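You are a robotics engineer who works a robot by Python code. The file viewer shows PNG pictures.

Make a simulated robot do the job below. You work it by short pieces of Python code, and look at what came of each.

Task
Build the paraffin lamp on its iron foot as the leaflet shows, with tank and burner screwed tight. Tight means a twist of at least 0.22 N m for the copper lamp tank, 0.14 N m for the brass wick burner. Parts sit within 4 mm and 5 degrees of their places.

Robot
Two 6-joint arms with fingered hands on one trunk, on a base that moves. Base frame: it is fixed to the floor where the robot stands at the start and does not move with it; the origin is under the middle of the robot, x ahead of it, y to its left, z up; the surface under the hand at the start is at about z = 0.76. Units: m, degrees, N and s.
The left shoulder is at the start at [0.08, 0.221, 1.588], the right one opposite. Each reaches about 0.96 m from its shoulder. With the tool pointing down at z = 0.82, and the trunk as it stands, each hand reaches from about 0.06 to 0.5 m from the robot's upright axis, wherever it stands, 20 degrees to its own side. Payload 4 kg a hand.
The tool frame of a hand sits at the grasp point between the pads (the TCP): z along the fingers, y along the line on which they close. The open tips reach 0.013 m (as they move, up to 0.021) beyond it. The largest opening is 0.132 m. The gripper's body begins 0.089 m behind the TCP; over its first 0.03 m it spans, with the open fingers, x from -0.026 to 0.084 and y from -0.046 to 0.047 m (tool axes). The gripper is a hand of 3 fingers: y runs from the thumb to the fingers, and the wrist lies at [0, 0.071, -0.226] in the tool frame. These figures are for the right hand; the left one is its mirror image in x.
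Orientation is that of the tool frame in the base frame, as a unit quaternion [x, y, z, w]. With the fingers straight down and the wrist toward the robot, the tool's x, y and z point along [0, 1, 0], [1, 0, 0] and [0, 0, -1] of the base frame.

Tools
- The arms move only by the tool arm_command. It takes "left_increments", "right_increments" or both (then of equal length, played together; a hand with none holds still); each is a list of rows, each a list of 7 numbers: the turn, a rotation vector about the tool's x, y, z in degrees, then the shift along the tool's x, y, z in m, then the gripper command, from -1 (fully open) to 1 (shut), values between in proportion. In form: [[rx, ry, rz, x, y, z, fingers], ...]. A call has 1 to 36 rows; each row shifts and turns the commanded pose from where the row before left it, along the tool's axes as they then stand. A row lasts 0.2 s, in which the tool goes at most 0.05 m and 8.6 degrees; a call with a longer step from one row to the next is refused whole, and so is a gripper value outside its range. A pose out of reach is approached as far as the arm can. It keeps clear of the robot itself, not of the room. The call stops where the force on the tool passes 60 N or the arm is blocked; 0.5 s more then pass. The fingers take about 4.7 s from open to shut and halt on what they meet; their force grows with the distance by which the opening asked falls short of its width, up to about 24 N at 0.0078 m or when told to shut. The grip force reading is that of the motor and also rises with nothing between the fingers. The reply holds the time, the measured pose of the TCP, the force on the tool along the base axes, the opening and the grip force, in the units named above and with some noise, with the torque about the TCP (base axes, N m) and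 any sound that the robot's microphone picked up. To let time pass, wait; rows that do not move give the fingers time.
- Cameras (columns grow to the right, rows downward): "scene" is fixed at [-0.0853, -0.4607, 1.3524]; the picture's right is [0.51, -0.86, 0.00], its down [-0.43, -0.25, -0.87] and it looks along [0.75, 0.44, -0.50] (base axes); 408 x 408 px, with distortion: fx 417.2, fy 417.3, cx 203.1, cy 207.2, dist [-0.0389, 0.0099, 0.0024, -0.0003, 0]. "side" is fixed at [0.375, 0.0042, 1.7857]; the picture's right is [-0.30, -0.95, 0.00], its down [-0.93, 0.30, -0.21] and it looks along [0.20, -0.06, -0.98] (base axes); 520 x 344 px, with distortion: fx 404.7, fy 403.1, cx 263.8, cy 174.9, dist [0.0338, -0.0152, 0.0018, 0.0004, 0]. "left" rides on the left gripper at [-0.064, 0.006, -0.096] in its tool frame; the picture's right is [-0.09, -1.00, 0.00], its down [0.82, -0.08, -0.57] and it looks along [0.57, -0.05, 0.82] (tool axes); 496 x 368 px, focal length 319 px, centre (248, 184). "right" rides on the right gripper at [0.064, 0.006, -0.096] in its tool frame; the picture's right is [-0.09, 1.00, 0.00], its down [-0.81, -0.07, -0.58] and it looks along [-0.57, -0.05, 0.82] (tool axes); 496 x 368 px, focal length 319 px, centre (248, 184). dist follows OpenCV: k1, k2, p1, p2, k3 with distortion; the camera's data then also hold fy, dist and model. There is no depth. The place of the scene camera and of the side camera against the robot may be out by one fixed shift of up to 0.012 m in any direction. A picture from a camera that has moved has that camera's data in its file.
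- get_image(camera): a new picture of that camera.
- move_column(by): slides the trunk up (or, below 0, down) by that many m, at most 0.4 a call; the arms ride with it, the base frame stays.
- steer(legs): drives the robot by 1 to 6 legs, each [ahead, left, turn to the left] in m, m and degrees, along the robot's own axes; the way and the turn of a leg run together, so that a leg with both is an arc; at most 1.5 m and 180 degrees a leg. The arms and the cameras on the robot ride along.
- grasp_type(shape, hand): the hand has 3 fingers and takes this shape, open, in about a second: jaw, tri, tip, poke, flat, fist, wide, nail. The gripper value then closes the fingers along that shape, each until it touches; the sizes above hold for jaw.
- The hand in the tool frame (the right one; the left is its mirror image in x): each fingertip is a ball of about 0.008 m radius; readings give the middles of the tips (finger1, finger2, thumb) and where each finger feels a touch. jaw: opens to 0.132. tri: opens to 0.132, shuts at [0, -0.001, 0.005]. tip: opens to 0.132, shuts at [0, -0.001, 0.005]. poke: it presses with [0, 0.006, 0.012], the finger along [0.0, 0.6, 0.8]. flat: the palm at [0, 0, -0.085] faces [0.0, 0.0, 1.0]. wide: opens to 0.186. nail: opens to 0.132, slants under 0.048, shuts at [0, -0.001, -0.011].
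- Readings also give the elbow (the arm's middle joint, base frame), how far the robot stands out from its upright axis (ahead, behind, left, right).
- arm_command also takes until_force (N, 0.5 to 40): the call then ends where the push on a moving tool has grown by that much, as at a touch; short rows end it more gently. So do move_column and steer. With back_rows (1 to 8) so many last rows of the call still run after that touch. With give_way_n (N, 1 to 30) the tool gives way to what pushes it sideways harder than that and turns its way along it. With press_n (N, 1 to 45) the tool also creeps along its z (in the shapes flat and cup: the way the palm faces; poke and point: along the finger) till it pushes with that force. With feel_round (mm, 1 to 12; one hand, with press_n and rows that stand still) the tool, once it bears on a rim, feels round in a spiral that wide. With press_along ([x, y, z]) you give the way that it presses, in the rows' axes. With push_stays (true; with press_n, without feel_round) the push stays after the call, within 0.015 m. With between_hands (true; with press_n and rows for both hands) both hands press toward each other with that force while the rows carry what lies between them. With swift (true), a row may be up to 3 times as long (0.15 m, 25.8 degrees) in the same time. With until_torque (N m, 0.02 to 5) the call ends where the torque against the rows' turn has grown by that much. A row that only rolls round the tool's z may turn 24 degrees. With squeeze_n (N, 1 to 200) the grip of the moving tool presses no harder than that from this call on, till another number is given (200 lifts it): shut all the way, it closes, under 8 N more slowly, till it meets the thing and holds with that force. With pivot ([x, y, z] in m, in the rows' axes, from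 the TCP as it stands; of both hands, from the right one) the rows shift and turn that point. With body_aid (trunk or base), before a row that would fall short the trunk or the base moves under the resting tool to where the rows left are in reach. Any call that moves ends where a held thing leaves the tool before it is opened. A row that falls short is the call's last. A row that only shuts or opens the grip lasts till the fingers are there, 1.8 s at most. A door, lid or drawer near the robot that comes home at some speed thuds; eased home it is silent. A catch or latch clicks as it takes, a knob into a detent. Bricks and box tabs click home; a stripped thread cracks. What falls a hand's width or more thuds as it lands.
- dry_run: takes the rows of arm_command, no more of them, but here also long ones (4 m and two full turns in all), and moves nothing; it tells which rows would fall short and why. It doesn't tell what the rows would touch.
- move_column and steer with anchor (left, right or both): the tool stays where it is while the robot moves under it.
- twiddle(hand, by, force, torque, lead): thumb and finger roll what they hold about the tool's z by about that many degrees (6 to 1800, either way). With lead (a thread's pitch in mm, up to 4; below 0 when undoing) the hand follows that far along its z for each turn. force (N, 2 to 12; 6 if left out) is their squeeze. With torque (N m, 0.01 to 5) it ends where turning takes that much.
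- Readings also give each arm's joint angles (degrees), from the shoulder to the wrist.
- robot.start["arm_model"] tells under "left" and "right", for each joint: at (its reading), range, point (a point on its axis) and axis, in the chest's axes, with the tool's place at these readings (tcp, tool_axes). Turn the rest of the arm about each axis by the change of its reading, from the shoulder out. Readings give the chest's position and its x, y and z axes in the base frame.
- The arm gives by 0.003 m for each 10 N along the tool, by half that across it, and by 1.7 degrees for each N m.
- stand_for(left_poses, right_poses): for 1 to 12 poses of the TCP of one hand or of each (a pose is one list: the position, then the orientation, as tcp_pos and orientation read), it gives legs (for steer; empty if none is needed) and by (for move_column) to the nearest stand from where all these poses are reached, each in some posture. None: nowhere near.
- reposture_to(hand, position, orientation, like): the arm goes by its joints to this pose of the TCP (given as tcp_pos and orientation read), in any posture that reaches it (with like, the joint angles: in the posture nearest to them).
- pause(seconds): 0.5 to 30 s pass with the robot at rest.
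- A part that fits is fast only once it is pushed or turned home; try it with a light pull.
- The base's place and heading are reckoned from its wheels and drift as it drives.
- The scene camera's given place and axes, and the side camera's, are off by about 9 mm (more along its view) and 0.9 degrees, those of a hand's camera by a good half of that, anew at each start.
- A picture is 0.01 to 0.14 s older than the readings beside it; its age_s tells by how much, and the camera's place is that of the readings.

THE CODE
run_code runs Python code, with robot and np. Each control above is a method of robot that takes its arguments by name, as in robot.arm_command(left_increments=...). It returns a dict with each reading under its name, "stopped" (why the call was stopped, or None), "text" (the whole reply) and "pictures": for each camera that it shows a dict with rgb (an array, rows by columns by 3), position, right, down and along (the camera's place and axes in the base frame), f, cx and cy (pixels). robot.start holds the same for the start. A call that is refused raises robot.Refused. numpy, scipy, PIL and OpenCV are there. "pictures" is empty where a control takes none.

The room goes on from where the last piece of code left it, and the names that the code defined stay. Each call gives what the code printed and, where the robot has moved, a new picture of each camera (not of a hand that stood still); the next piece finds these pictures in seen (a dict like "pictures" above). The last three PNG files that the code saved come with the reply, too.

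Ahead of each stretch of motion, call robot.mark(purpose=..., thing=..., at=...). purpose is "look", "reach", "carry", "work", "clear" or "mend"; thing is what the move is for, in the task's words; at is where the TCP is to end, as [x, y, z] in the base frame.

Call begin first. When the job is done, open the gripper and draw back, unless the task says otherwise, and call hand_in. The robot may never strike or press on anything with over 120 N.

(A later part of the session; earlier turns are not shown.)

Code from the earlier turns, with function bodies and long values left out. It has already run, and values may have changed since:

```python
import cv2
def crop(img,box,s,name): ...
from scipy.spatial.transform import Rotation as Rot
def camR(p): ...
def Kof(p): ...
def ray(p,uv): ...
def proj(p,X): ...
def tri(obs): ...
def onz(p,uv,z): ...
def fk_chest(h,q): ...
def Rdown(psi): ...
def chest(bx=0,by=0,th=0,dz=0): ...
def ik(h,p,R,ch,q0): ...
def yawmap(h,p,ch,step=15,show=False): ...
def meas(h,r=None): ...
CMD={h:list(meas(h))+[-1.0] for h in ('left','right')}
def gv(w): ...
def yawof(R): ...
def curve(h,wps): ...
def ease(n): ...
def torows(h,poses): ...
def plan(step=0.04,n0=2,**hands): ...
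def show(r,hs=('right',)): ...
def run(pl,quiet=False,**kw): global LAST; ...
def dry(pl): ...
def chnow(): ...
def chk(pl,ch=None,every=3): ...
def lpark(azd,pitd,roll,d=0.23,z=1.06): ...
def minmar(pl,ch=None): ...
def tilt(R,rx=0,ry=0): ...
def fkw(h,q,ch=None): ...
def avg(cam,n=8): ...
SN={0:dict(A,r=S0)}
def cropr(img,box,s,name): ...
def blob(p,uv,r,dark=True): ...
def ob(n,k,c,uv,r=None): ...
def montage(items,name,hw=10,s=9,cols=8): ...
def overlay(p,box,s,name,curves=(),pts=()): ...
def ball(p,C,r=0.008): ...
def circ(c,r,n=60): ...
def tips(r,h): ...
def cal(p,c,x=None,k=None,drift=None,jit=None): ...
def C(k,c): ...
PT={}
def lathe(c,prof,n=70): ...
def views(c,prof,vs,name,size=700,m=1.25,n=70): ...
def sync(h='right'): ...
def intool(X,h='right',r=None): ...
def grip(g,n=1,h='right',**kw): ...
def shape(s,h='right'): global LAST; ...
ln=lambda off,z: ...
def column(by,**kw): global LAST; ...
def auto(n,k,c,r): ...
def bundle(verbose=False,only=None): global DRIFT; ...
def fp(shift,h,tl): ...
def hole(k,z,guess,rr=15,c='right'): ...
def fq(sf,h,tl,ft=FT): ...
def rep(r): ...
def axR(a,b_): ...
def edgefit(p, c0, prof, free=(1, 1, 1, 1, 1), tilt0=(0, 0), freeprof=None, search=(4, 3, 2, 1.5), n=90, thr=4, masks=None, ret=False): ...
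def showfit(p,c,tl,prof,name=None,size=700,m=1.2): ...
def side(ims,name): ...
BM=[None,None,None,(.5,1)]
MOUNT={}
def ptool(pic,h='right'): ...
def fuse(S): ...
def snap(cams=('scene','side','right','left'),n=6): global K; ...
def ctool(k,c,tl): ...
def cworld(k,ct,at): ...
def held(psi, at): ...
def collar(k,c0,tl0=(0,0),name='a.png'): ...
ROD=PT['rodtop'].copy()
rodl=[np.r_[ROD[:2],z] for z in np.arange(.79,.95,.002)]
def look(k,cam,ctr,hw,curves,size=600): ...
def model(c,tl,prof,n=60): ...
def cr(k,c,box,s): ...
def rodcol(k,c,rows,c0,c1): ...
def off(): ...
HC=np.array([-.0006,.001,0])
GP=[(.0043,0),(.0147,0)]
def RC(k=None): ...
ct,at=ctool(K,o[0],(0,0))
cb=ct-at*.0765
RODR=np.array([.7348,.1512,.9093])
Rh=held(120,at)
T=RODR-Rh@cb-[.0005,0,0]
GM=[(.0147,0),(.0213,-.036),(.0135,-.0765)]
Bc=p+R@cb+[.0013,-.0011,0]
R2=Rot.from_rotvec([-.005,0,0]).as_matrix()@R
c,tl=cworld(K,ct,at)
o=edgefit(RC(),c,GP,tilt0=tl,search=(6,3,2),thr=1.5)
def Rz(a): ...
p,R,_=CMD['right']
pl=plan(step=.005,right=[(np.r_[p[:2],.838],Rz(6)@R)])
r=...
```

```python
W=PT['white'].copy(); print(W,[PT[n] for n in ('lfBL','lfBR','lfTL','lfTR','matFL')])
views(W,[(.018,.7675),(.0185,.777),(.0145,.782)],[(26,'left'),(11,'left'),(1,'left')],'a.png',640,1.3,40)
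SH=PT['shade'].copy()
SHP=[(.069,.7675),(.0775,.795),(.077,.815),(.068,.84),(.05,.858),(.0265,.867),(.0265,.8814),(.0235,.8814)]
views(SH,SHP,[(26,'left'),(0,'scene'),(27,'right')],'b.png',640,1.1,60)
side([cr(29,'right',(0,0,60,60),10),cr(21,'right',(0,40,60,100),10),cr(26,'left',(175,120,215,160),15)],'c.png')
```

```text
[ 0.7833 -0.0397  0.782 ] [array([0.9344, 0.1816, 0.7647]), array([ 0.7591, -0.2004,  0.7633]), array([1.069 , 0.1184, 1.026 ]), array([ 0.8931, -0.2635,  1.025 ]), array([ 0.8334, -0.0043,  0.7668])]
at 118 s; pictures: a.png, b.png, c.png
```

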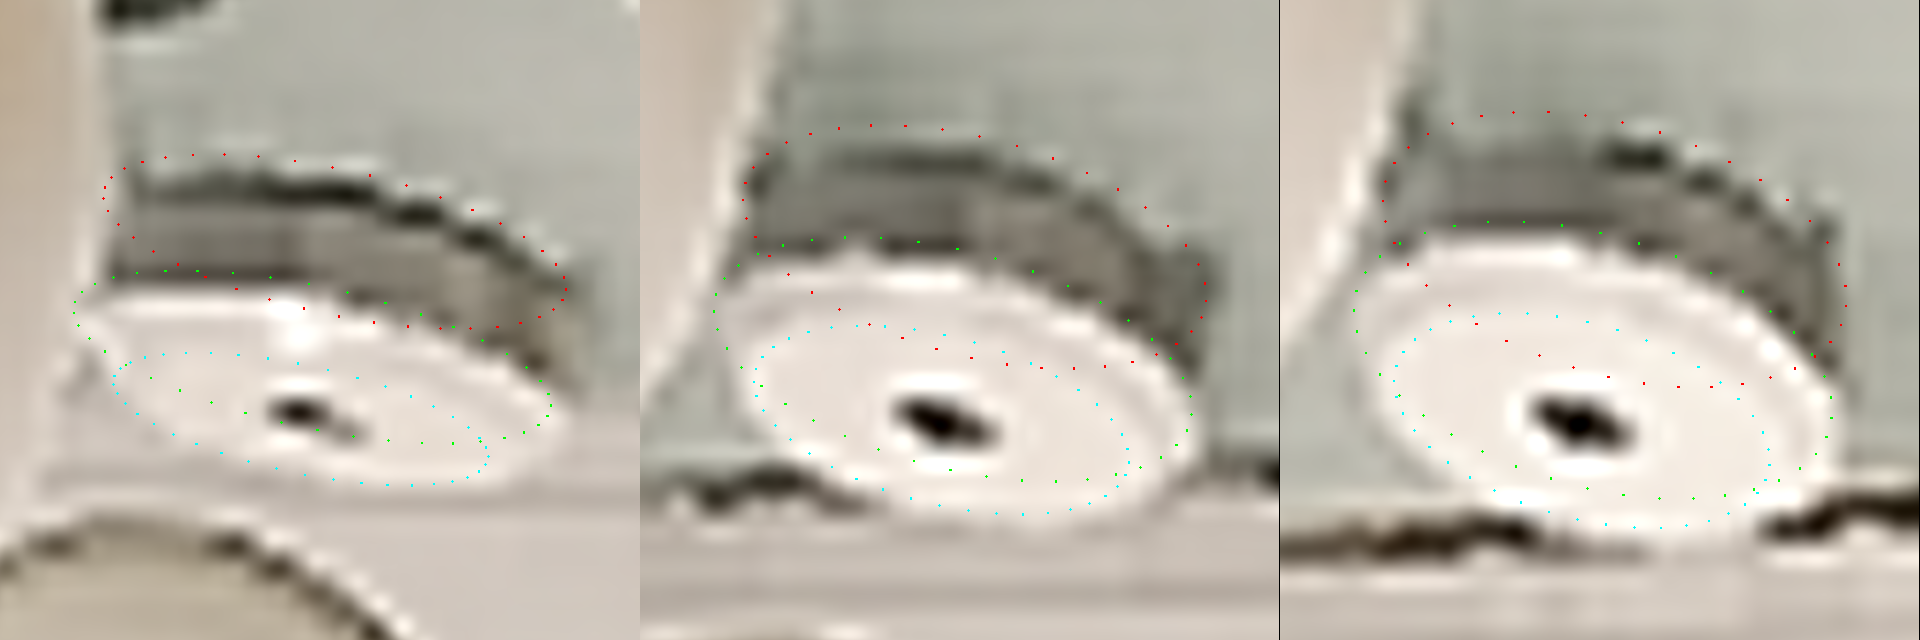

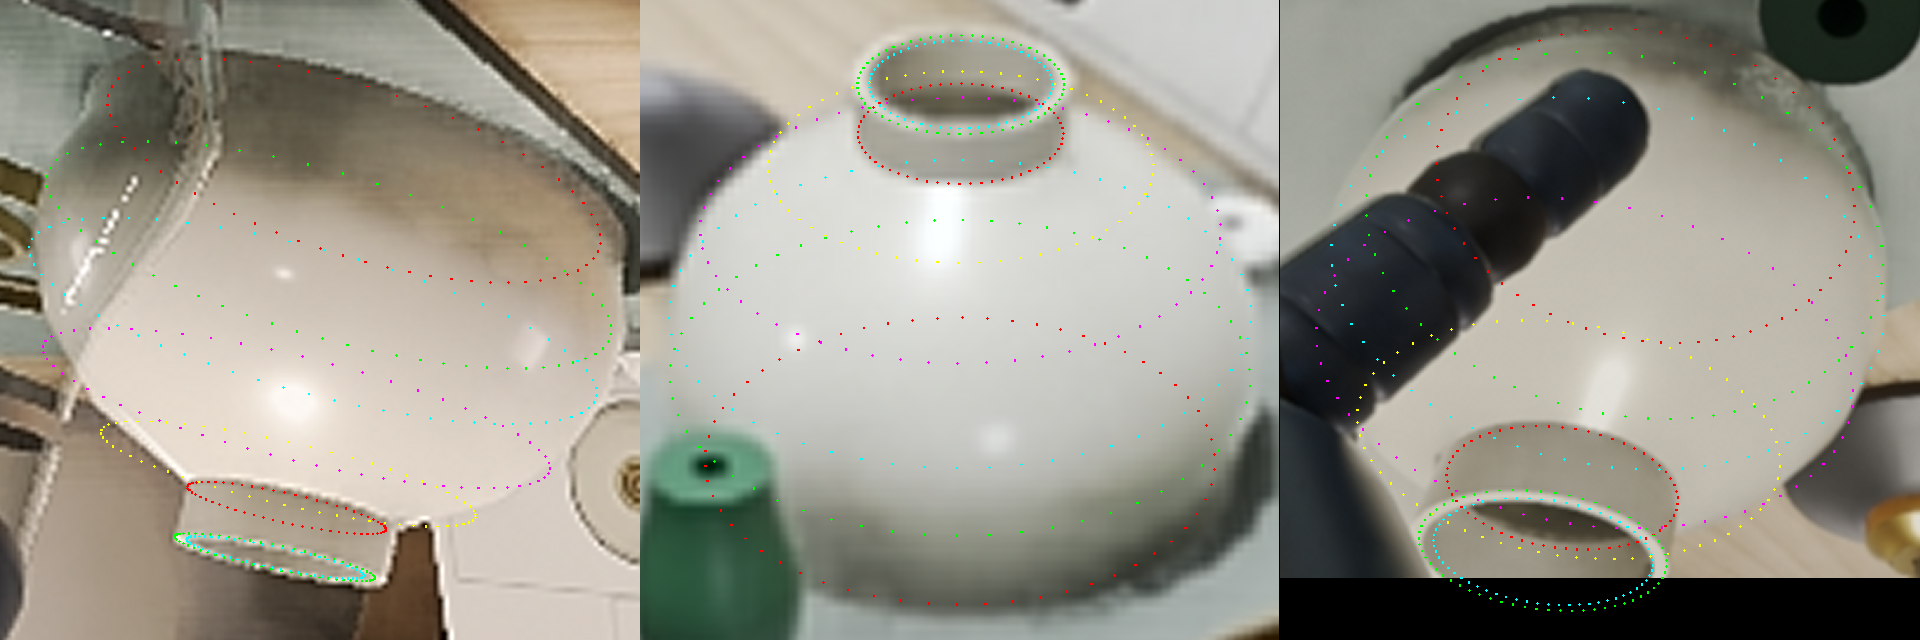

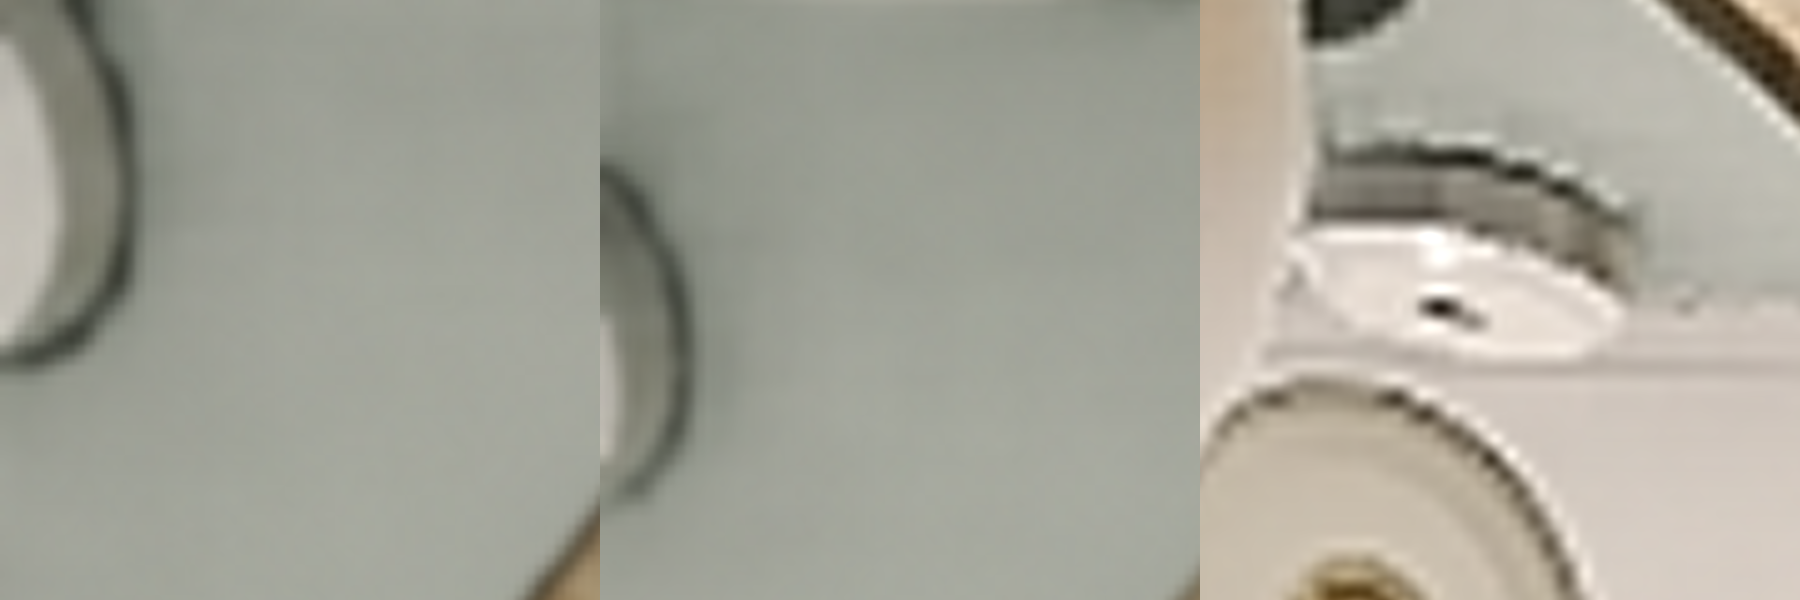

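```python
def handpts(w,nail=True):
    y=w/2+.008; P=[]
    def seg(a,b,r): P.extend([np.r_[np.array(a)+(np.array(b)-a)*t,r] for t in np.linspace(0,1,6)])
    zt=-.011 if nail else .005; k=(.026,.037) if nail else (.015,.022)
    for x in (.012,-.012):
        seg((x,y,zt),(x,y+k[0],-.018),.010); seg((x,y+k[0],-.018),(x*1.1,y+k[1],-.05),.011); seg((x*1.1,y+k[1],-.05),(x,.022,-.09),.012)
    seg((0,-y,zt),(0,-y-k[1],-.05),.011); seg((0,-y-k[1],-.05),(0,-.025,-.09),.013)
    seg((0,-.02,-.115),(0,.02,-.115),.031); seg((0,0,-.135),(0,.071,-.226),.046); seg((0,.071,-.226),(0,.071,-.226),.07); seg((-.035,0,-.115),(-.035,0,-.135),.014)
    m,Rm=MOUNT['right']
    for a in (-.011,.011):
        for b_ in (-.011,.011): seg(m+Rm@[a,b_,0],m+Rm@[a,b_,-.025],0.001)
    seg((.03,0,-.14),(.08,0,-.135),.006)
    return np.array(P)
def d_lathe(X,c,prof):
    pr=np.array([(0,prof[0][1])]+list(prof)+[(0,prof[-1][1])]); q=np.c_[np.hypot(X[:,0]-c[0],X[:,1]-c[1]),X[:,2]]
    return np.array([-cv2.pointPolygonTest((pr*1000).astype(np.float32),(float(a*1000),float(b_*1000)),True)/1000 for a,b_ in q])
LN=np.cross(PT['lfBR']-PT['lfBL'],PT['lfTL']-PT['lfBL']); LN/=np.linalg.norm(LN); LN*=np.sign(LN[2])
OBS={'shade':(SH,SHP[:-1]),'chim':(PT['chim'],[(.025,.767),(.031,.81),(.019,.875),(.019,.947)]),'lamp':(RODR,[(.062,.763),(.062,.771),(.024,.8),(.022,.85),(.015,.883),(.004,.884),(.004,.91)]),
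     'tank':(PT['tank'],[(.017,.767),(.051,.805),(.051,.825),(.02,.856)]),'burner':(PT['wick'],[(.036,.767),(.036,.823)])}
def clear(poses,w,nail=True,skip=(),extra=None):
    H=handpts(w,nail); H=H if extra is None else np.vstack([H,extra]); out={}
    for p,R,*_ in poses:
        X=p+H[:,:3]@R.T; ds={n:d_lathe(X,*o_)-H[:,3] for n,o_ in OBS.items() if n not in skip}; ds['leaflet']=(X-PT['lfBL'])@LN-H[:,3]
        for n,d in ds.items(): out[n]=min(out.get(n,9e9),round(float(d.min())*1e3))
    return out
for psi in (40,50,58,65,75):
    p=np.r_[W[:2],.7655]; ch=chnow()
    print(psi,clear([(p,Rdown(psi))],.045),[(dz,)+tuple(np.round([x[1],x[2],x[0][3]],3).tolist()) for dz in (-.08,-.11,-.14) for x in [ik('right',p,Rdown(psi),(ch[0]+[0,0,dz],ch[1]),[-15,40,0,40,-25,-100,-50])]])
```

```text
40 {'shade': 6, 'chim': 145, 'lamp': 93, 'tank': 298, 'burner': 272, 'leaflet': 7} [(-0.08, 0.109, 11.0, 13.0), (-0.11, 0.01, 11.0, 13.0), (-0.14, 0.0, -1.818, 33.781)]
50 {'shade': 11, 'chim': 138, 'lamp': 87, 'tank': 300, 'burner': 269, 'leaflet': 15} [(-0.08, 0.079, 11.0, 13.0), (-0.11, 0.0, 7.91, 24.783), (-0.14, 0.0, -0.428, 38.096)]
58 {'shade': 6, 'chim': 136, 'lamp': 80, 'tank': 304, 'burner': 268, 'leaflet': 21} [(-0.08, 0.044, 11.0, 13.0), (-0.11, 0.0, 8.148, 31.045), (-0.14, 0.0, 1.291, 41.741)]
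65 {'shade': 2, 'chim': 135, 'lamp': 75, 'tank': 308, 'burner': 269, 'leaflet': 25} [(-0.08, 0.0, 11.43, 13.43), (-0.11, 0.0, 9.236, 35.75), (-0.14, 0.0, 3.231, 44.985)]
75 {'shade': -1, 'chim': 135, 'lamp': 70, 'tank': 315, 'burner': 273, 'leaflet': 30} [(-0.08, 0.0, 18.841, 29.611), (-0.11, 0.0, 11.875, 41.641), (-0.14, 0.0, 6.655, 49.616)]
at 118 s; pictures: none, as the robot has not moved
```

```python
robot.mark(purpose='clear',thing='green stem',at=[0.735,0.150,0.925])
r=grip(gv(.047),1)
p,R,_=CMD['right']
pl=plan(right=[(np.r_[p[:2],.918],R),((.748,.11,.932),112),((.776,-.01,.915),70),(np.r_[W[:2],.90],tilt(Rdown(52),-2),gv(.044))]); print(minmar(pl),clear(pl[0]['right'][4:],.047)); dry(pl)
print(clear([(np.r_[W[:2],z],tilt(Rdown(52),-2)) for z in (.87,.84,.81,.79)],.044))
```

```text
right pos [0.7356 0.151  0.8321] yaw 126.1 z [-0.0006  0.0082 -1.    ] w 0.0462 grip 0.1 F [0.2, 0.1, 0.1] M [-0.01, 0.0, 0.01]
t 119.5 stopped None {'left_mean force': [0.23, 0.06, 0.08], 'right_mean force': [-0.6, -0.42, -0.08], "right joints allow a turn about the tool's z of": [10.0, -70.0]}
[('right', 15, np.float64(0.7), np.float64(0.0001), array([ -14.,   43.,    0.,   42.,  -25., -114.,  -42.]))] {'shade': 71, 'chim': 120, 'lamp': 22, 'tank': 322, 'burner': 293, 'leaflet': 84}
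every row is in reach
right fingertips at the last pose, as now bent (base frame): [[0.793, -0.007, 0.912], [0.812, -0.022, 0.912], [0.764, -0.064, 0.911]]
{'shade': 23, 'chim': 138, 'lamp': 92, 'tank': 300, 'burner': 268, 'leaflet': 30}
at 119 s; pictures: scene, right, side
```

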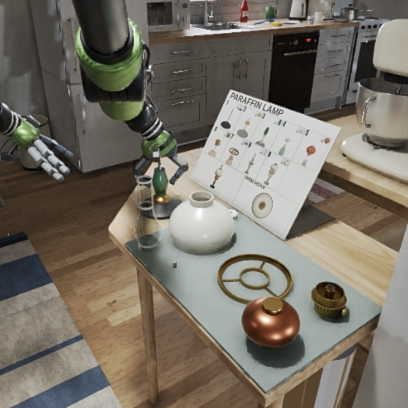

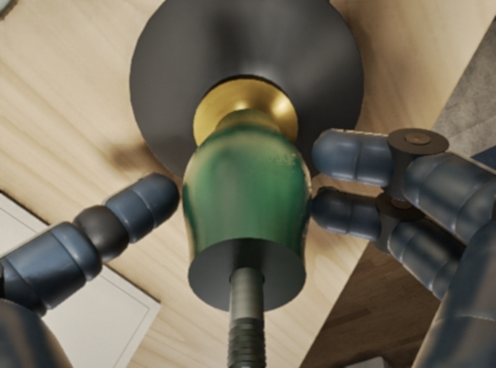

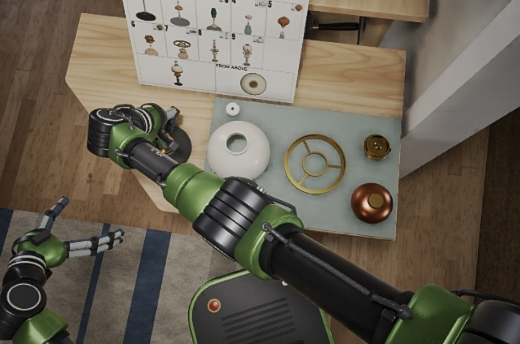

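```python
robot.mark(purpose='reach',thing='white disc',at=[float(W[0]),float(W[1]),0.766])
r=run(pl); assert not r['stopped']
r=column(-0.11)
s=snap()
WP=[(.0043,0),(.0145,0),(.0185,-.004),(.0185,-.014)]
uv=blob(s['right'],proj(RC(),W)[0],13); w0=onz(RC(),uv,.7815)
o=edgefit(RC(),w0,WP,free=(1,1,1,0,0),freeprof=[(0,0),(1,0),(1,1),(1,1)],masks=BM,thr=2); print(o)
side([showfit(RC(),o[0],(0,0),o[2],m=1.5),cr(K,'right',(100,80,400,300),3)],'a.png')
```

```text
right pos [ 0.7832 -0.0391  0.8998] yaw 51.9 z [ 0.0211  0.0244 -0.9995] w 0.0451 grip 0.1 F [-0.3, -0.2, -0.2] M [0.01, -0.02, -0.04]
t 123.8 stopped None {"right joints allow a turn about the tool's z of": [210.0, -130.0]}
right pos [ 0.7834 -0.0393  0.7914] yaw 51.9 z [ 0.0211  0.0244 -0.9995] w 0.0451 grip 0.0 F [0.3, 0.2, -0.1] M [0.0, 0.0, 0.0]
left pos [0.5754 0.3283 0.8098] yaw -139.0 z [ 0.4165 -0.5719 -0.7067] w 0.1319 grip 0.1 F [0.5, -0.8, 0.4] M [-0.01, 0.0, -0.01]
t 125.6 stopped None {}
[0.1395, 0.0638, 1.3401]
snap 32 pos [ 0.7835 -0.0392  0.7916] meas-cmd mm [0.2 0.4 1.6] [-0.2   0.02  0.02]
(array([ 0.7839, -0.0411,  0.7806]), array([0., 0.]), array([[ 0.0043,  0.    ],
       [ 0.0162,  0.    ],
       [ 0.0194, -0.003 ],
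       [ 0.0195, -0.011 ]]), (268, 0.09))
at 126 s; pictures: scene, right, left, side, a.png
```

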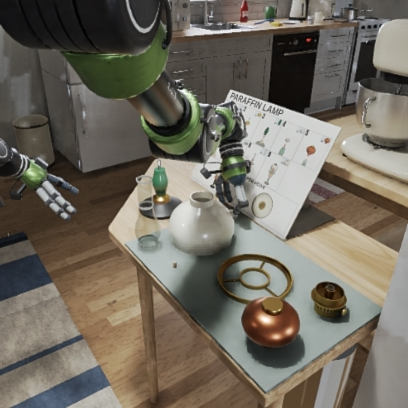

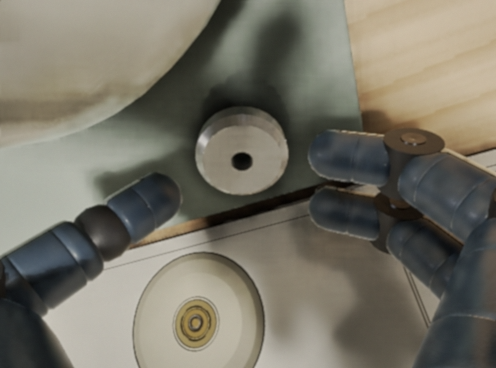

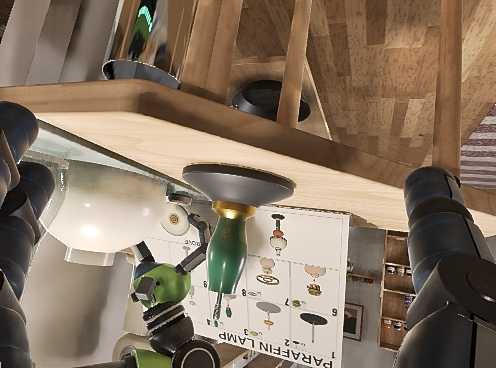

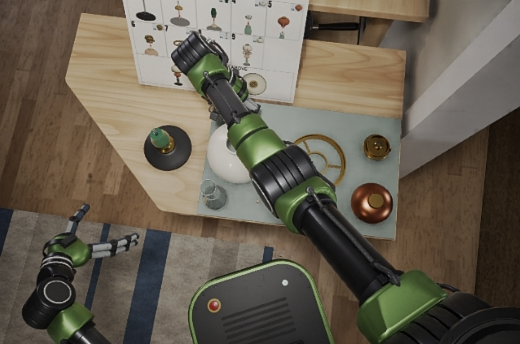

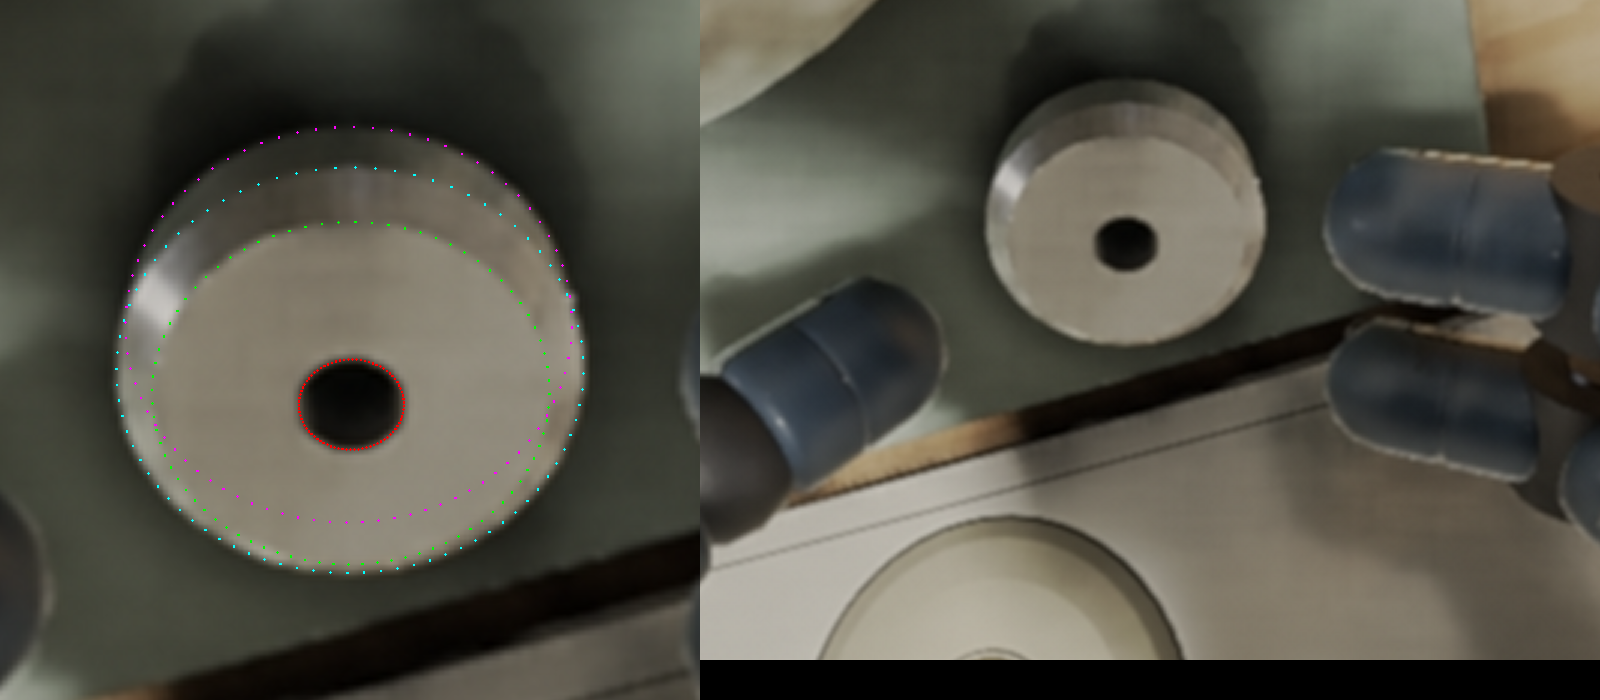

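```python
WP=[(.0043,0),(.0162,0),(.0194,-.003),(.0194,-.011)]
Rw=Rdown(53); t=np.r_[o[0][:2]+[-.0003,.0002],.7695]-off()*[1,1,.7]-Rw@HC
pl=plan(step=.008,right=[(t,53,gv(.042))]); print(minmar(pl))
r=run(pl)
r=run(plan(step=.0012,right=[(t-[0,0,.008],53)]),until_force=3); print(tips(r,'right'))
r=grip(1,2,squeeze_n=12,press_n=5); print(tips(r,'right'),r['right_fingertips'])
def part(prof,H,c0,tl0=(0,0),masks=BM,name='a.png',free=(1,1,1,1,1),thr=2,search=(7,5,3,2,1.5)):
    c,tl,_,q=edgefit(RC(),c0,prof,free=free,tilt0=tl0,masks=masks,thr=thr,search=search); ax=axR(*tl)[:,2]; B=c-ax*H
    print('bottom',B,'axis',ax,q,'tips r,h',[(round(float(np.linalg.norm(np.cross(t-B,ax)))*1e3,1),round(float((t-B)@ax)*1e3,1)) for t in tips(SN[K]['r'],'right')])
    if name: showfit(RC(),c,tl,prof,name,m=1.5)
    return c,tl
s=snap(('right',)); c,tl=part(WP,.014,o[0])
```

```text
[('right', 5, np.float64(0.7), np.float64(0.0001), array([ -15.,   46.,    0.,   32.,  -25., -109.,  -40.]))]
right pos [ 0.7817 -0.04    0.7697] yaw 52.8 z [ 0.  0. -1.] w 0.0429 grip 0.2 F [-0.5, 0.7, -0.5] M [-0.02, -0.03, -0.01]
t 127.1 stopped None {"right joints allow a turn about the tool's z of": [0.0, -130.0]}
right pos [ 0.7817 -0.0395  0.767 ] yaw 53.0 z [ 0.0019 -0.0006 -1.    ] w 0.0423 grip 0.1 F [1.4, 0.2, 2.1] M [-0.05, 0.05, -0.02]
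t 128.9 stopped stopped in row 7 (right hand): the force on the tool changed by as much as was asked; the commanded pose now lies on the row's line, as far along as the tool got {'right_touch': [None, None, [0.0002, -0.0304, -0.0004]], "right joints allow a turn about the tool's z of": [0.0, -130.0], 'stopped in row 7 (right hand)': "the force on the tool changed by as much as was asked; the commanded pose now lies on the row's line, as far along as the tool got"}
[[ 0.7891 -0.008   0.7783]
 [ 0.8081 -0.0241  0.7777]
 [ 0.7639 -0.0628  0.7792]]
right pos [ 0.7822 -0.0409  0.7656] yaw 52.9 z [ 0.0051  0.0025 -1.    ] w 0.0301 grip 12.1 F [0.2, -1.7, 5.4] M [0.04, 0.0, -0.01]
t 130.9 stopped None {'left_mean force': [0.16, 0.24, -0.33], 'right_mean force': [-0.69, -0.78, 4.31], 'right_touch': [[0.007, 0.0167, -0.009], [-0.0059, 0.0173, -0.006], [0.0013, -0.0172, -0.0117]], "right joints allow a turn about the tool's z of": [0.0, -130.0]}
[[ 0.7854 -0.0159  0.7778]
 [ 0.8056 -0.0302  0.7765]
 [ 0.7687 -0.0581  0.779 ]] [[0.0125, 0.0219, -0.0121], [-0.0123, 0.0227, -0.0108], [0.0004, -0.0218, -0.0135]]
snap 33 pos [ 0.782  -0.0412  0.7655] meas-cmd mm [-0.2 -0.3 -0.1] [-0.08  0.    0.02]
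bottom [ 0.783  -0.0413  0.7679] axis [0.0098 0.0117 0.9999] (270, 0.15) tips r,h [(25.1, 10.1), (24.8, 8.9), (22.6, 10.7)]
at 131 s; pictures: scene, right, side, a.png
```

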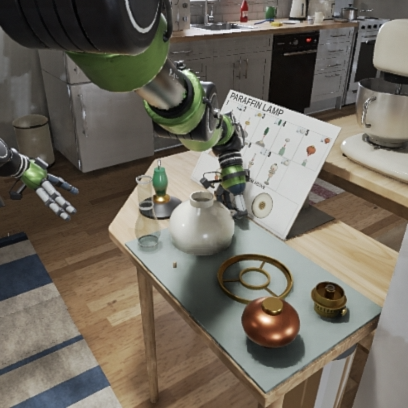

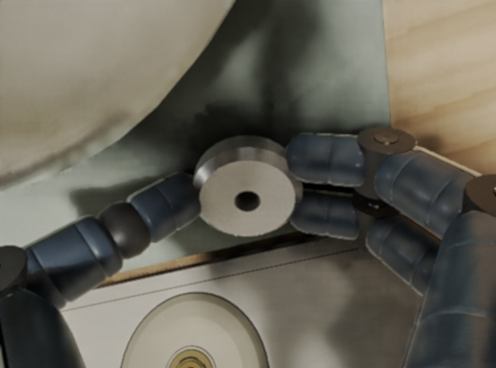

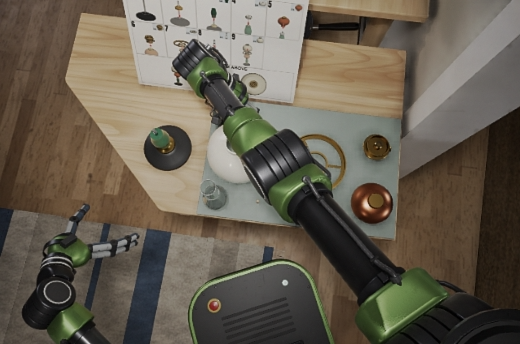

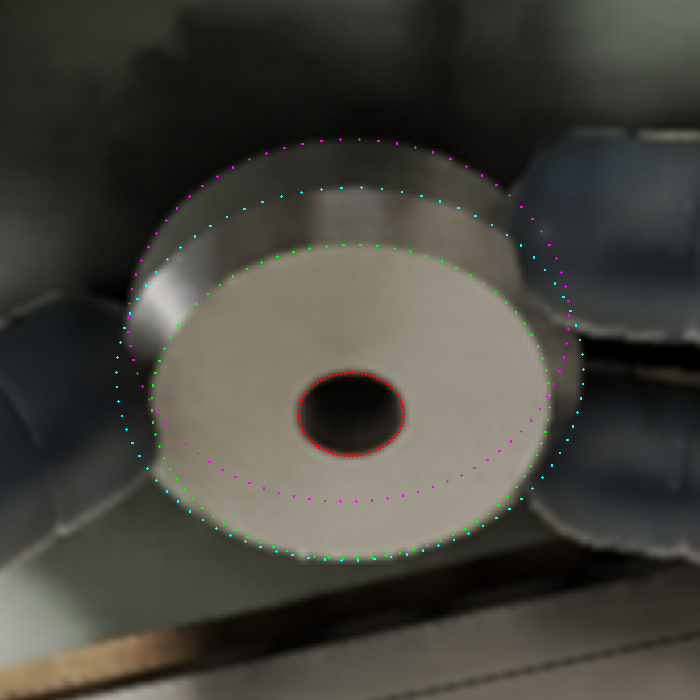

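```python
ct,at=ctool(K,c,(0,0))
robot.mark(purpose='carry',thing='white disc',at=[.7348,.1512,0.882])
p,R,_=CMD['right']
r=run(plan(step=.005,right=[(p+[0,0,.016],tilt(Rdown(55),-1))]))
s=snap(('right',)); c,tl=part(WP,.014,*cworld(K,ct,at)); print(ct,at,ctool(K,c,tl))
```

```text
right pos [ 0.7822 -0.0411  0.7797] yaw 55.0 z [ 0.0018  0.0057 -1.    ] w 0.0294 grip 12.0 F [0.3, -0.4, -0.3] M [-0.02, 0.03, -0.04]
t 132.4 stopped None {'right_touch': [[0.0072, 0.018, -0.009], [-0.0073, 0.0179, -0.0079], [0.0005, -0.0157, -0.0131]], "right joints allow a turn about the tool's z of": [20.0, -120.0]}
snap 34 pos [ 0.7821 -0.0413  0.78  ] meas-cmd mm [-0.1 -0.4 -1.6] [-0.52  0.39 -0.04]
bottom [ 0.7833 -0.041   0.7819] axis [0.0354 0.0141 0.9993] (269, 0.17) tips r,h [(24.1, 10.3), (24.2, 10.0), (23.3, 10.2)]
[-0.001   0.0008 -0.0163] [-0.0034  0.0039 -1.    ] (array([-0.0011,  0.0015, -0.0158]), array([-0.0205,  0.0379, -0.9991]))
at 132 s; pictures: scene, right, side, a.png
```

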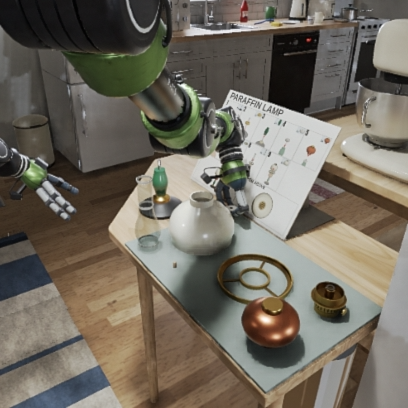

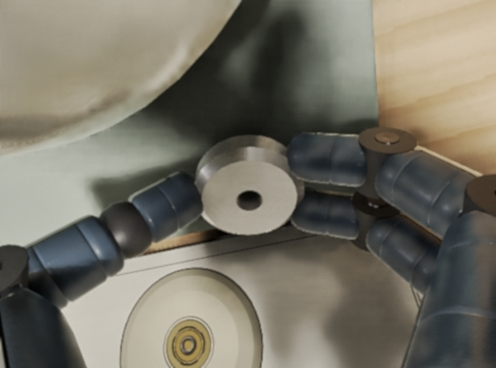

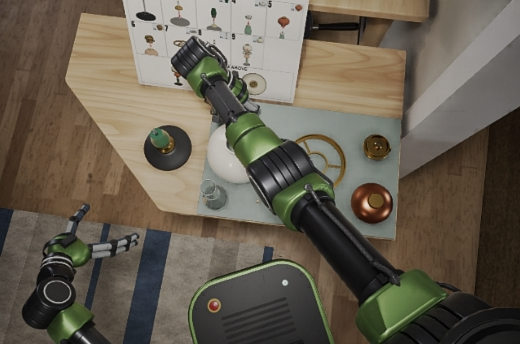

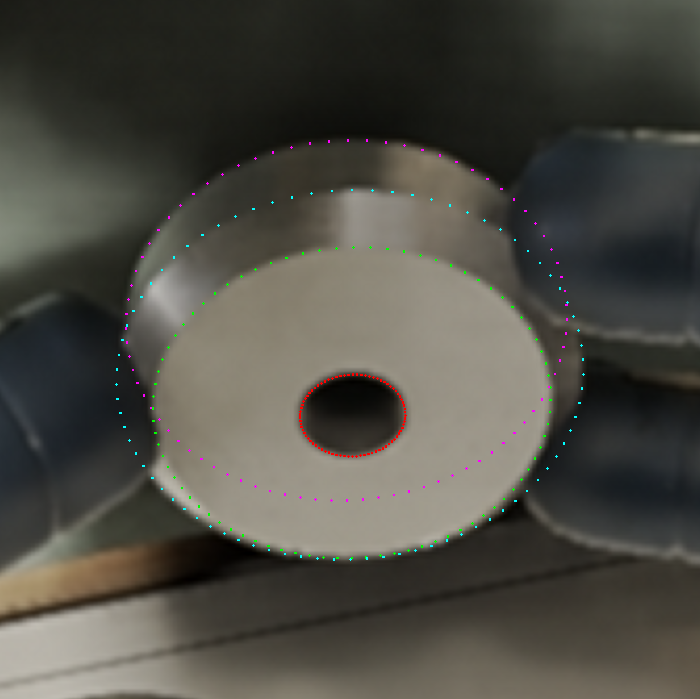

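```python
ct,at=ctool(K,c,tl); cb=ct-at*.014; Rh=held(122,at)
r=column(0.135); assert not r['stopped']
T=RODR-Rh@cb+[0,0,.001]
pl=plan(step=.03,right=[((.765,.04,.938),held(90,at)),(T+[0,-.004,.022],Rh),(T+[0,0,.005],Rh)]); print(minmar(pl),clear(pl[0]['right'],.03))
r=run(pl)
s=snap(); c,tl=part(WP,.014,*cworld(K,ct,at),name=None); print(ctool(K,c,tl))
side([look(K,cam,ROD,.04,[rodl]+model(c,tl,WP[1:]),650) for cam in ('left','scene','right')],'a.png')
```

```text
right pos [ 0.7829 -0.0411  0.9143] yaw 55.0 z [ 0.0018  0.0057 -1.    ] w 0.0291 grip 11.8 F [-0.5, 0.7, -1.1] M [0.0, -0.02, 0.02]
left pos [0.576  0.3278 0.9427] yaw -139.1 z [ 0.4142 -0.573  -0.7072] w 0.1319 grip 0.0 F [-0.1, -0.1, 0.1] M [0.02, 0.01, 0.05]
t 134.8 stopped None {'right_touch': [[0.0072, 0.0174, -0.0089], [-0.0065, 0.0174, -0.0063], [0.0003, -0.0159, -0.0126]]}
[0.1402, 0.0615, 1.4756]
[('right', 13, np.float64(2.5), np.float64(0.0001), array([-36.,  35.,   0.,  54., -38., -91., -85.]))] {'shade': 86, 'chim': 111, 'lamp': 13, 'tank': 339, 'burner': 310, 'leaflet': 99}
right pos [0.7344 0.1489 0.9096] yaw 122.1 z [-0.0094  0.0327 -0.9994] w 0.0286 grip 8.4 F [0.1, 0.0, 0.2] M [0.0, -0.04, 0.0]
t 138.6 stopped None {'right_touch': [[0.0061, 0.0172, -0.0092], [-0.0068, 0.017, -0.0076], [0.0007, -0.0165, -0.0115]], "right joints allow a turn about the tool's z of": [40.0, -80.0]}
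snap 35 pos [0.7349 0.1492 0.9106] meas-cmd mm [ 0.4 -0.8 -2.8] [-0.57  0.36  0.07]
bottom [0.735  0.1498 0.9115] axis [ 0.0578 -0.0258  0.998 ] (261, 0.21) tips r,h [(24.9, 9.7), (24.3, 10.2), (24.0, 10.7)]
(array([-0.001 ,  0.0002, -0.0149]), array([-0.0453, -0.0198, -0.9988]))
at 139 s; pictures: scene, right, left, side, a.png
```

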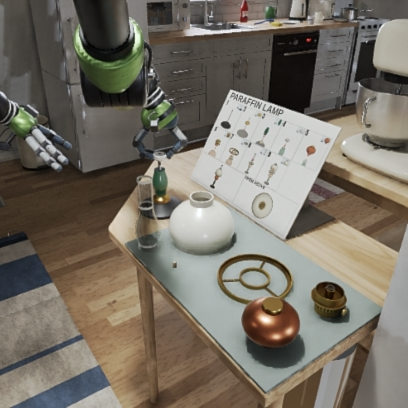

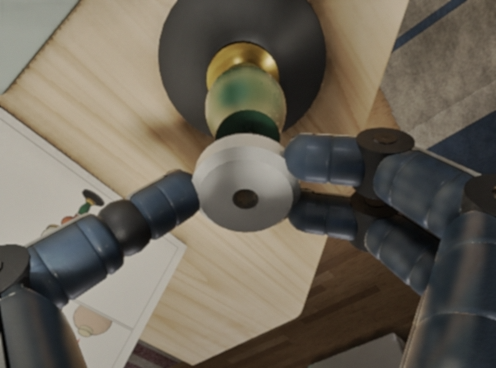

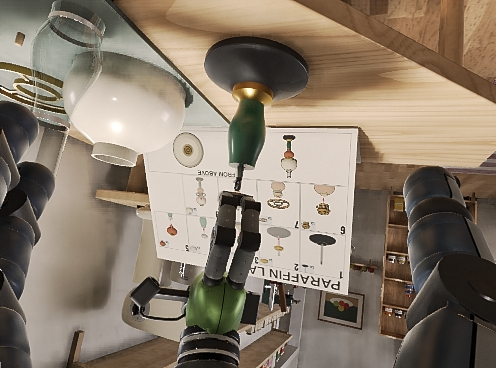

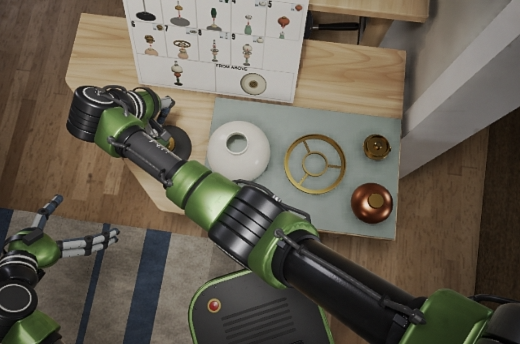

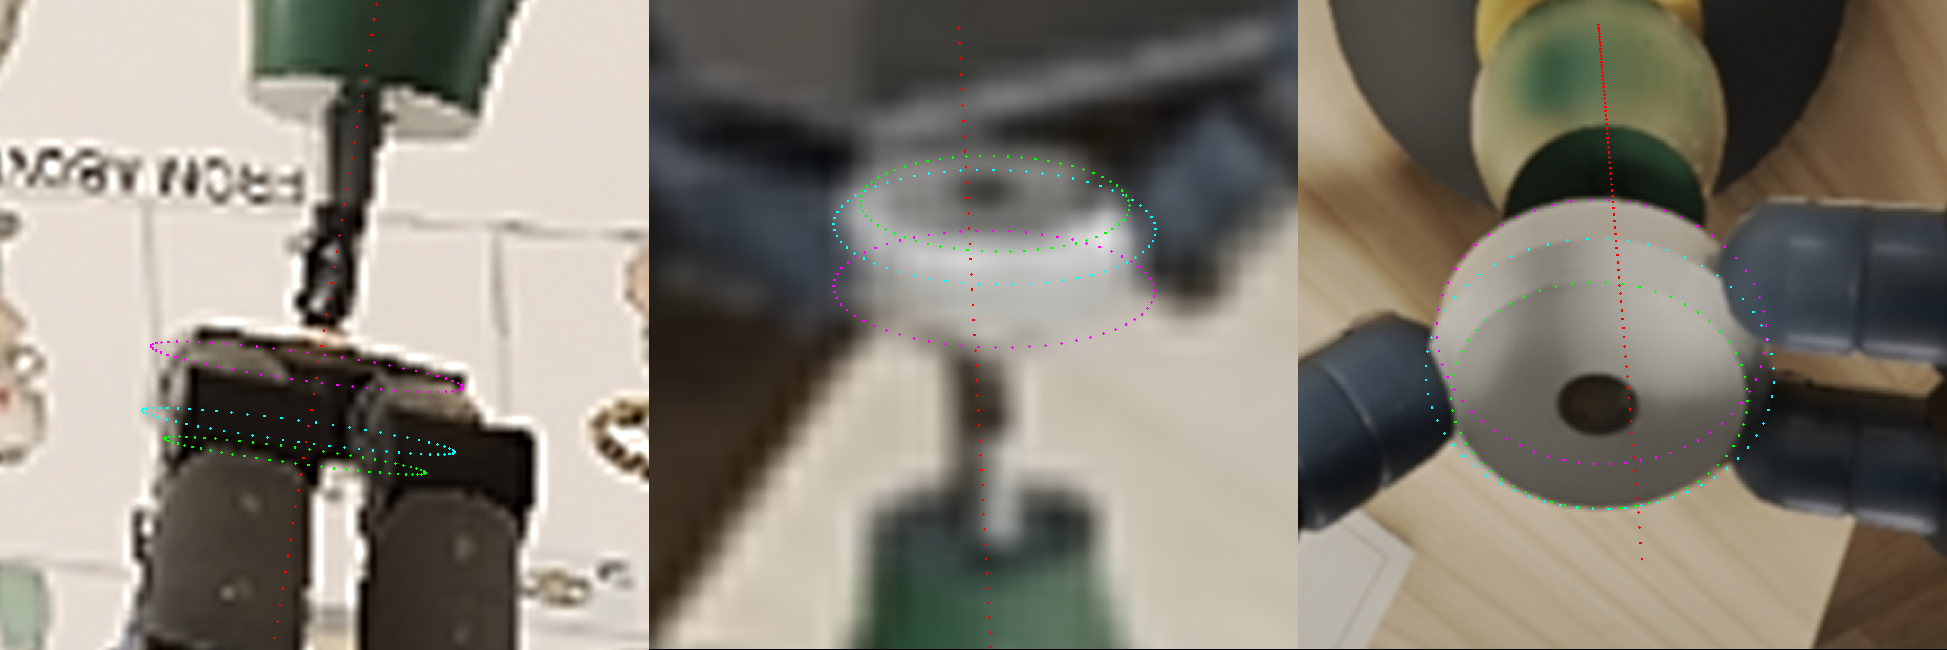

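```python
ct,at=ctool(K,c,tl); cb=ct-at*.014
p,R,_=CMD['right']; Bc=p+R@cb+[-.0005,.0014,0]; R2=axR(*(-tl*.9))@R
r=run(plan(step=.0025,right=[(Bc+[0,0,-.0005]-R2@cb,R2),(Bc+[0,0,-.004]-R2@cb,R2),(Bc+[0,0,-.033]-R2@cb,R2)]),until_force=6)
s=snap(); c,tl=part(WP,.014,*cworld(K,ct,at),name=None); print(ctool(K,c,tl))
side([look(K,cam,ROD-[0,0,.01],.04,[rodl]+model(c,tl,WP[1:]),650) for cam in ('left','scene','right')],'a.png')
```

```text
right pos [0.7335 0.1507 0.879 ] yaw 122.2 z [ 0.0387  0.0174 -0.9991] w 0.0295 grip 11.6 F [1.6, -1.1, 2.8] M [0.03, 0.05, 0.0]
t 144.9 stopped None {'right_touch': [[0.0071, 0.0168, -0.0095], [-0.0071, 0.0186, -0.007], [0.0002, -0.0162, -0.0127]], "right joints allow a turn about the tool's z of": [20.0, -80.0]}
snap 36 pos [0.7349 0.1506 0.8789] meas-cmd mm [ 0.8 -0.8 -1.6] [-0.12  0.53  0.07]
bottom [0.7351 0.1515 0.8804] axis [-0.0089  0.0397  0.9992] (236, 0.25) tips r,h [(24.5, 10.0), (23.4, 10.9), (22.7, 11.2)]
(array([-0.0015,  0.0011, -0.0155]), array([-0.0569,  0.0321, -0.9979]))
at 145 s; pictures: scene, right, side, a.png
```

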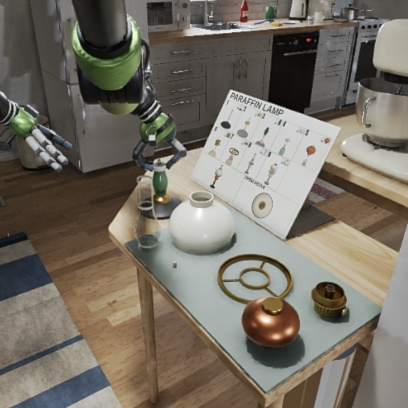

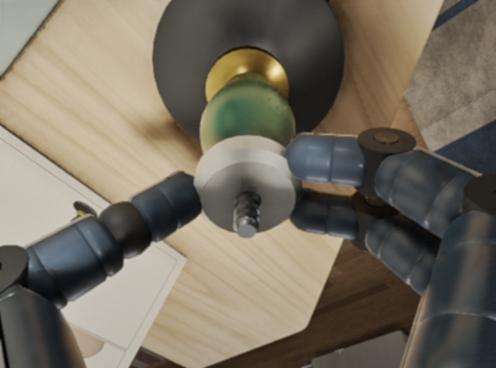

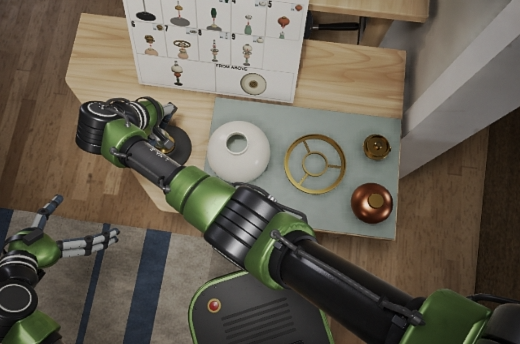

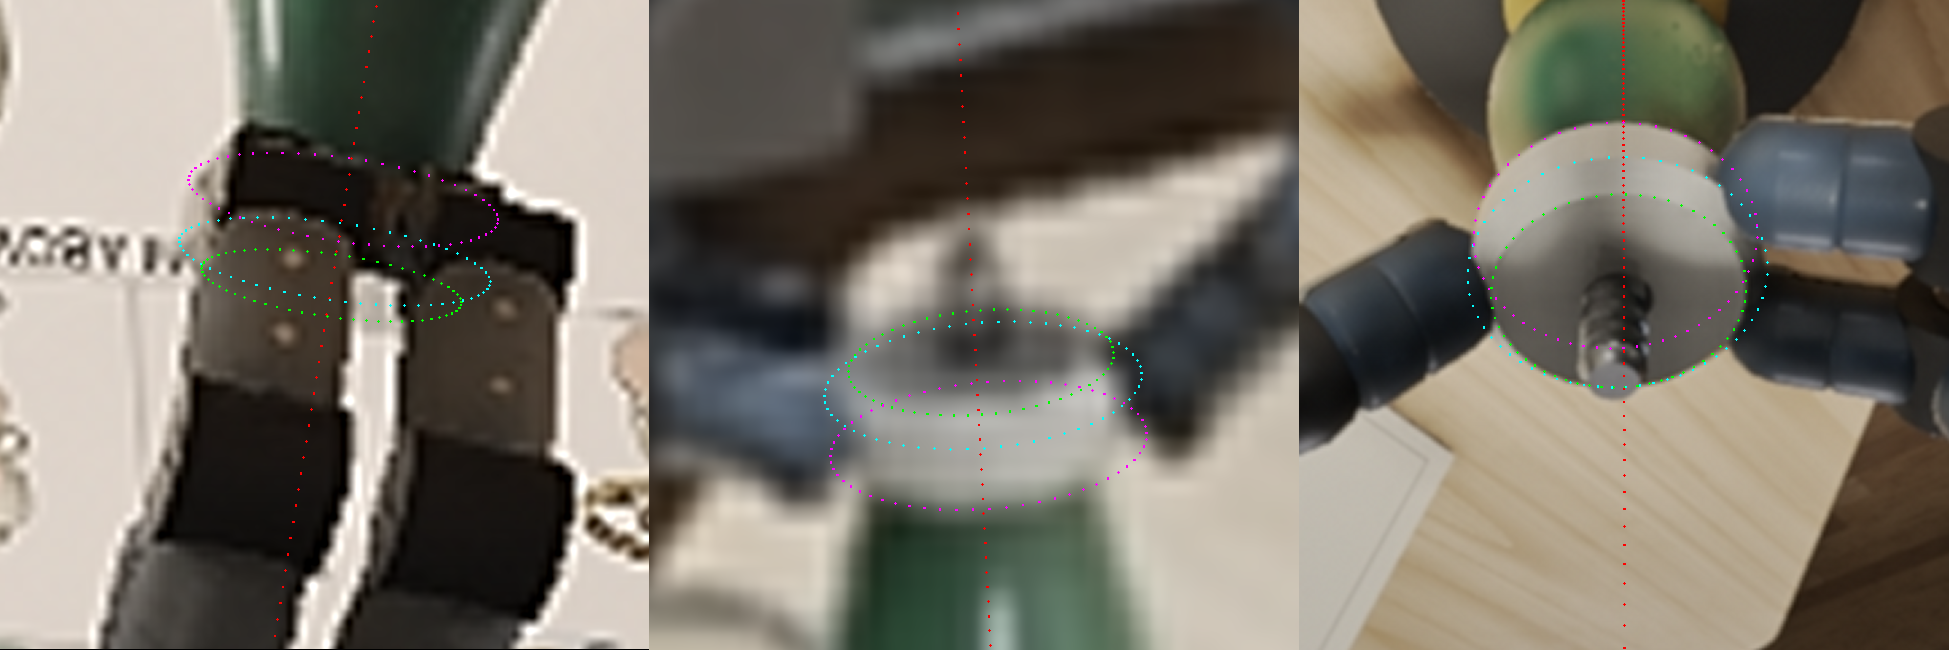

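```python
robot.mark(purpose='clear',thing='white disc',at=[0.735,0.150,0.93])
r=grip(gv(.046),1)
s=snap(('left','right'))
TK=PT['tank'].copy(); print(TK)
TP=[(.0165,.7675),(.0165,.778),(.04,.795),(.051,.812),(.051,.82),(.042,.836),(.019,.846),(.0185,.8552)]
views(TK,TP,[(0,'scene'),(0,'side'),(19,'right')],'a.png',640,1.1,60)
views(TK,TP,[(11,'right'),(0,'right'),(1,'right')],'b.png',640,1.1,60)
BU=PT['wick'].copy()
BUP=[(.026,.7675),(.026,.797),(.035,.797),(.035,.8),(.028,.8),(.028,.815),(.008,.8217)]
views(BU,BUP,[(0,'scene'),(11,'left'),(0,'right')],'c.png',640,1.3,60)
```

```text
right pos [0.7331 0.1507 0.8786] yaw 122.1 z [ 0.0392  0.0155 -0.9991] w 0.0466 grip 0.0 F [-0.1, -0.5, 0.2] M [0.0, -0.02, -0.02]
t 146.4 stopped None {'left_mean force': [0.24, 0.08, 0.4], 'right_mean force': [0.29, 0.06, 0.69], "right joints allow a turn about the tool's z of": [20.0, -80.0]}
snap 37 pos [0.7345 0.1506 0.8785] meas-cmd mm [ 0.4 -0.8 -1.9] [-0.2   0.52  0.06]
[ 0.4363 -0.2926  0.8552]
at 146 s; pictures: scene, right, side, a.png, b.png, c.png
```

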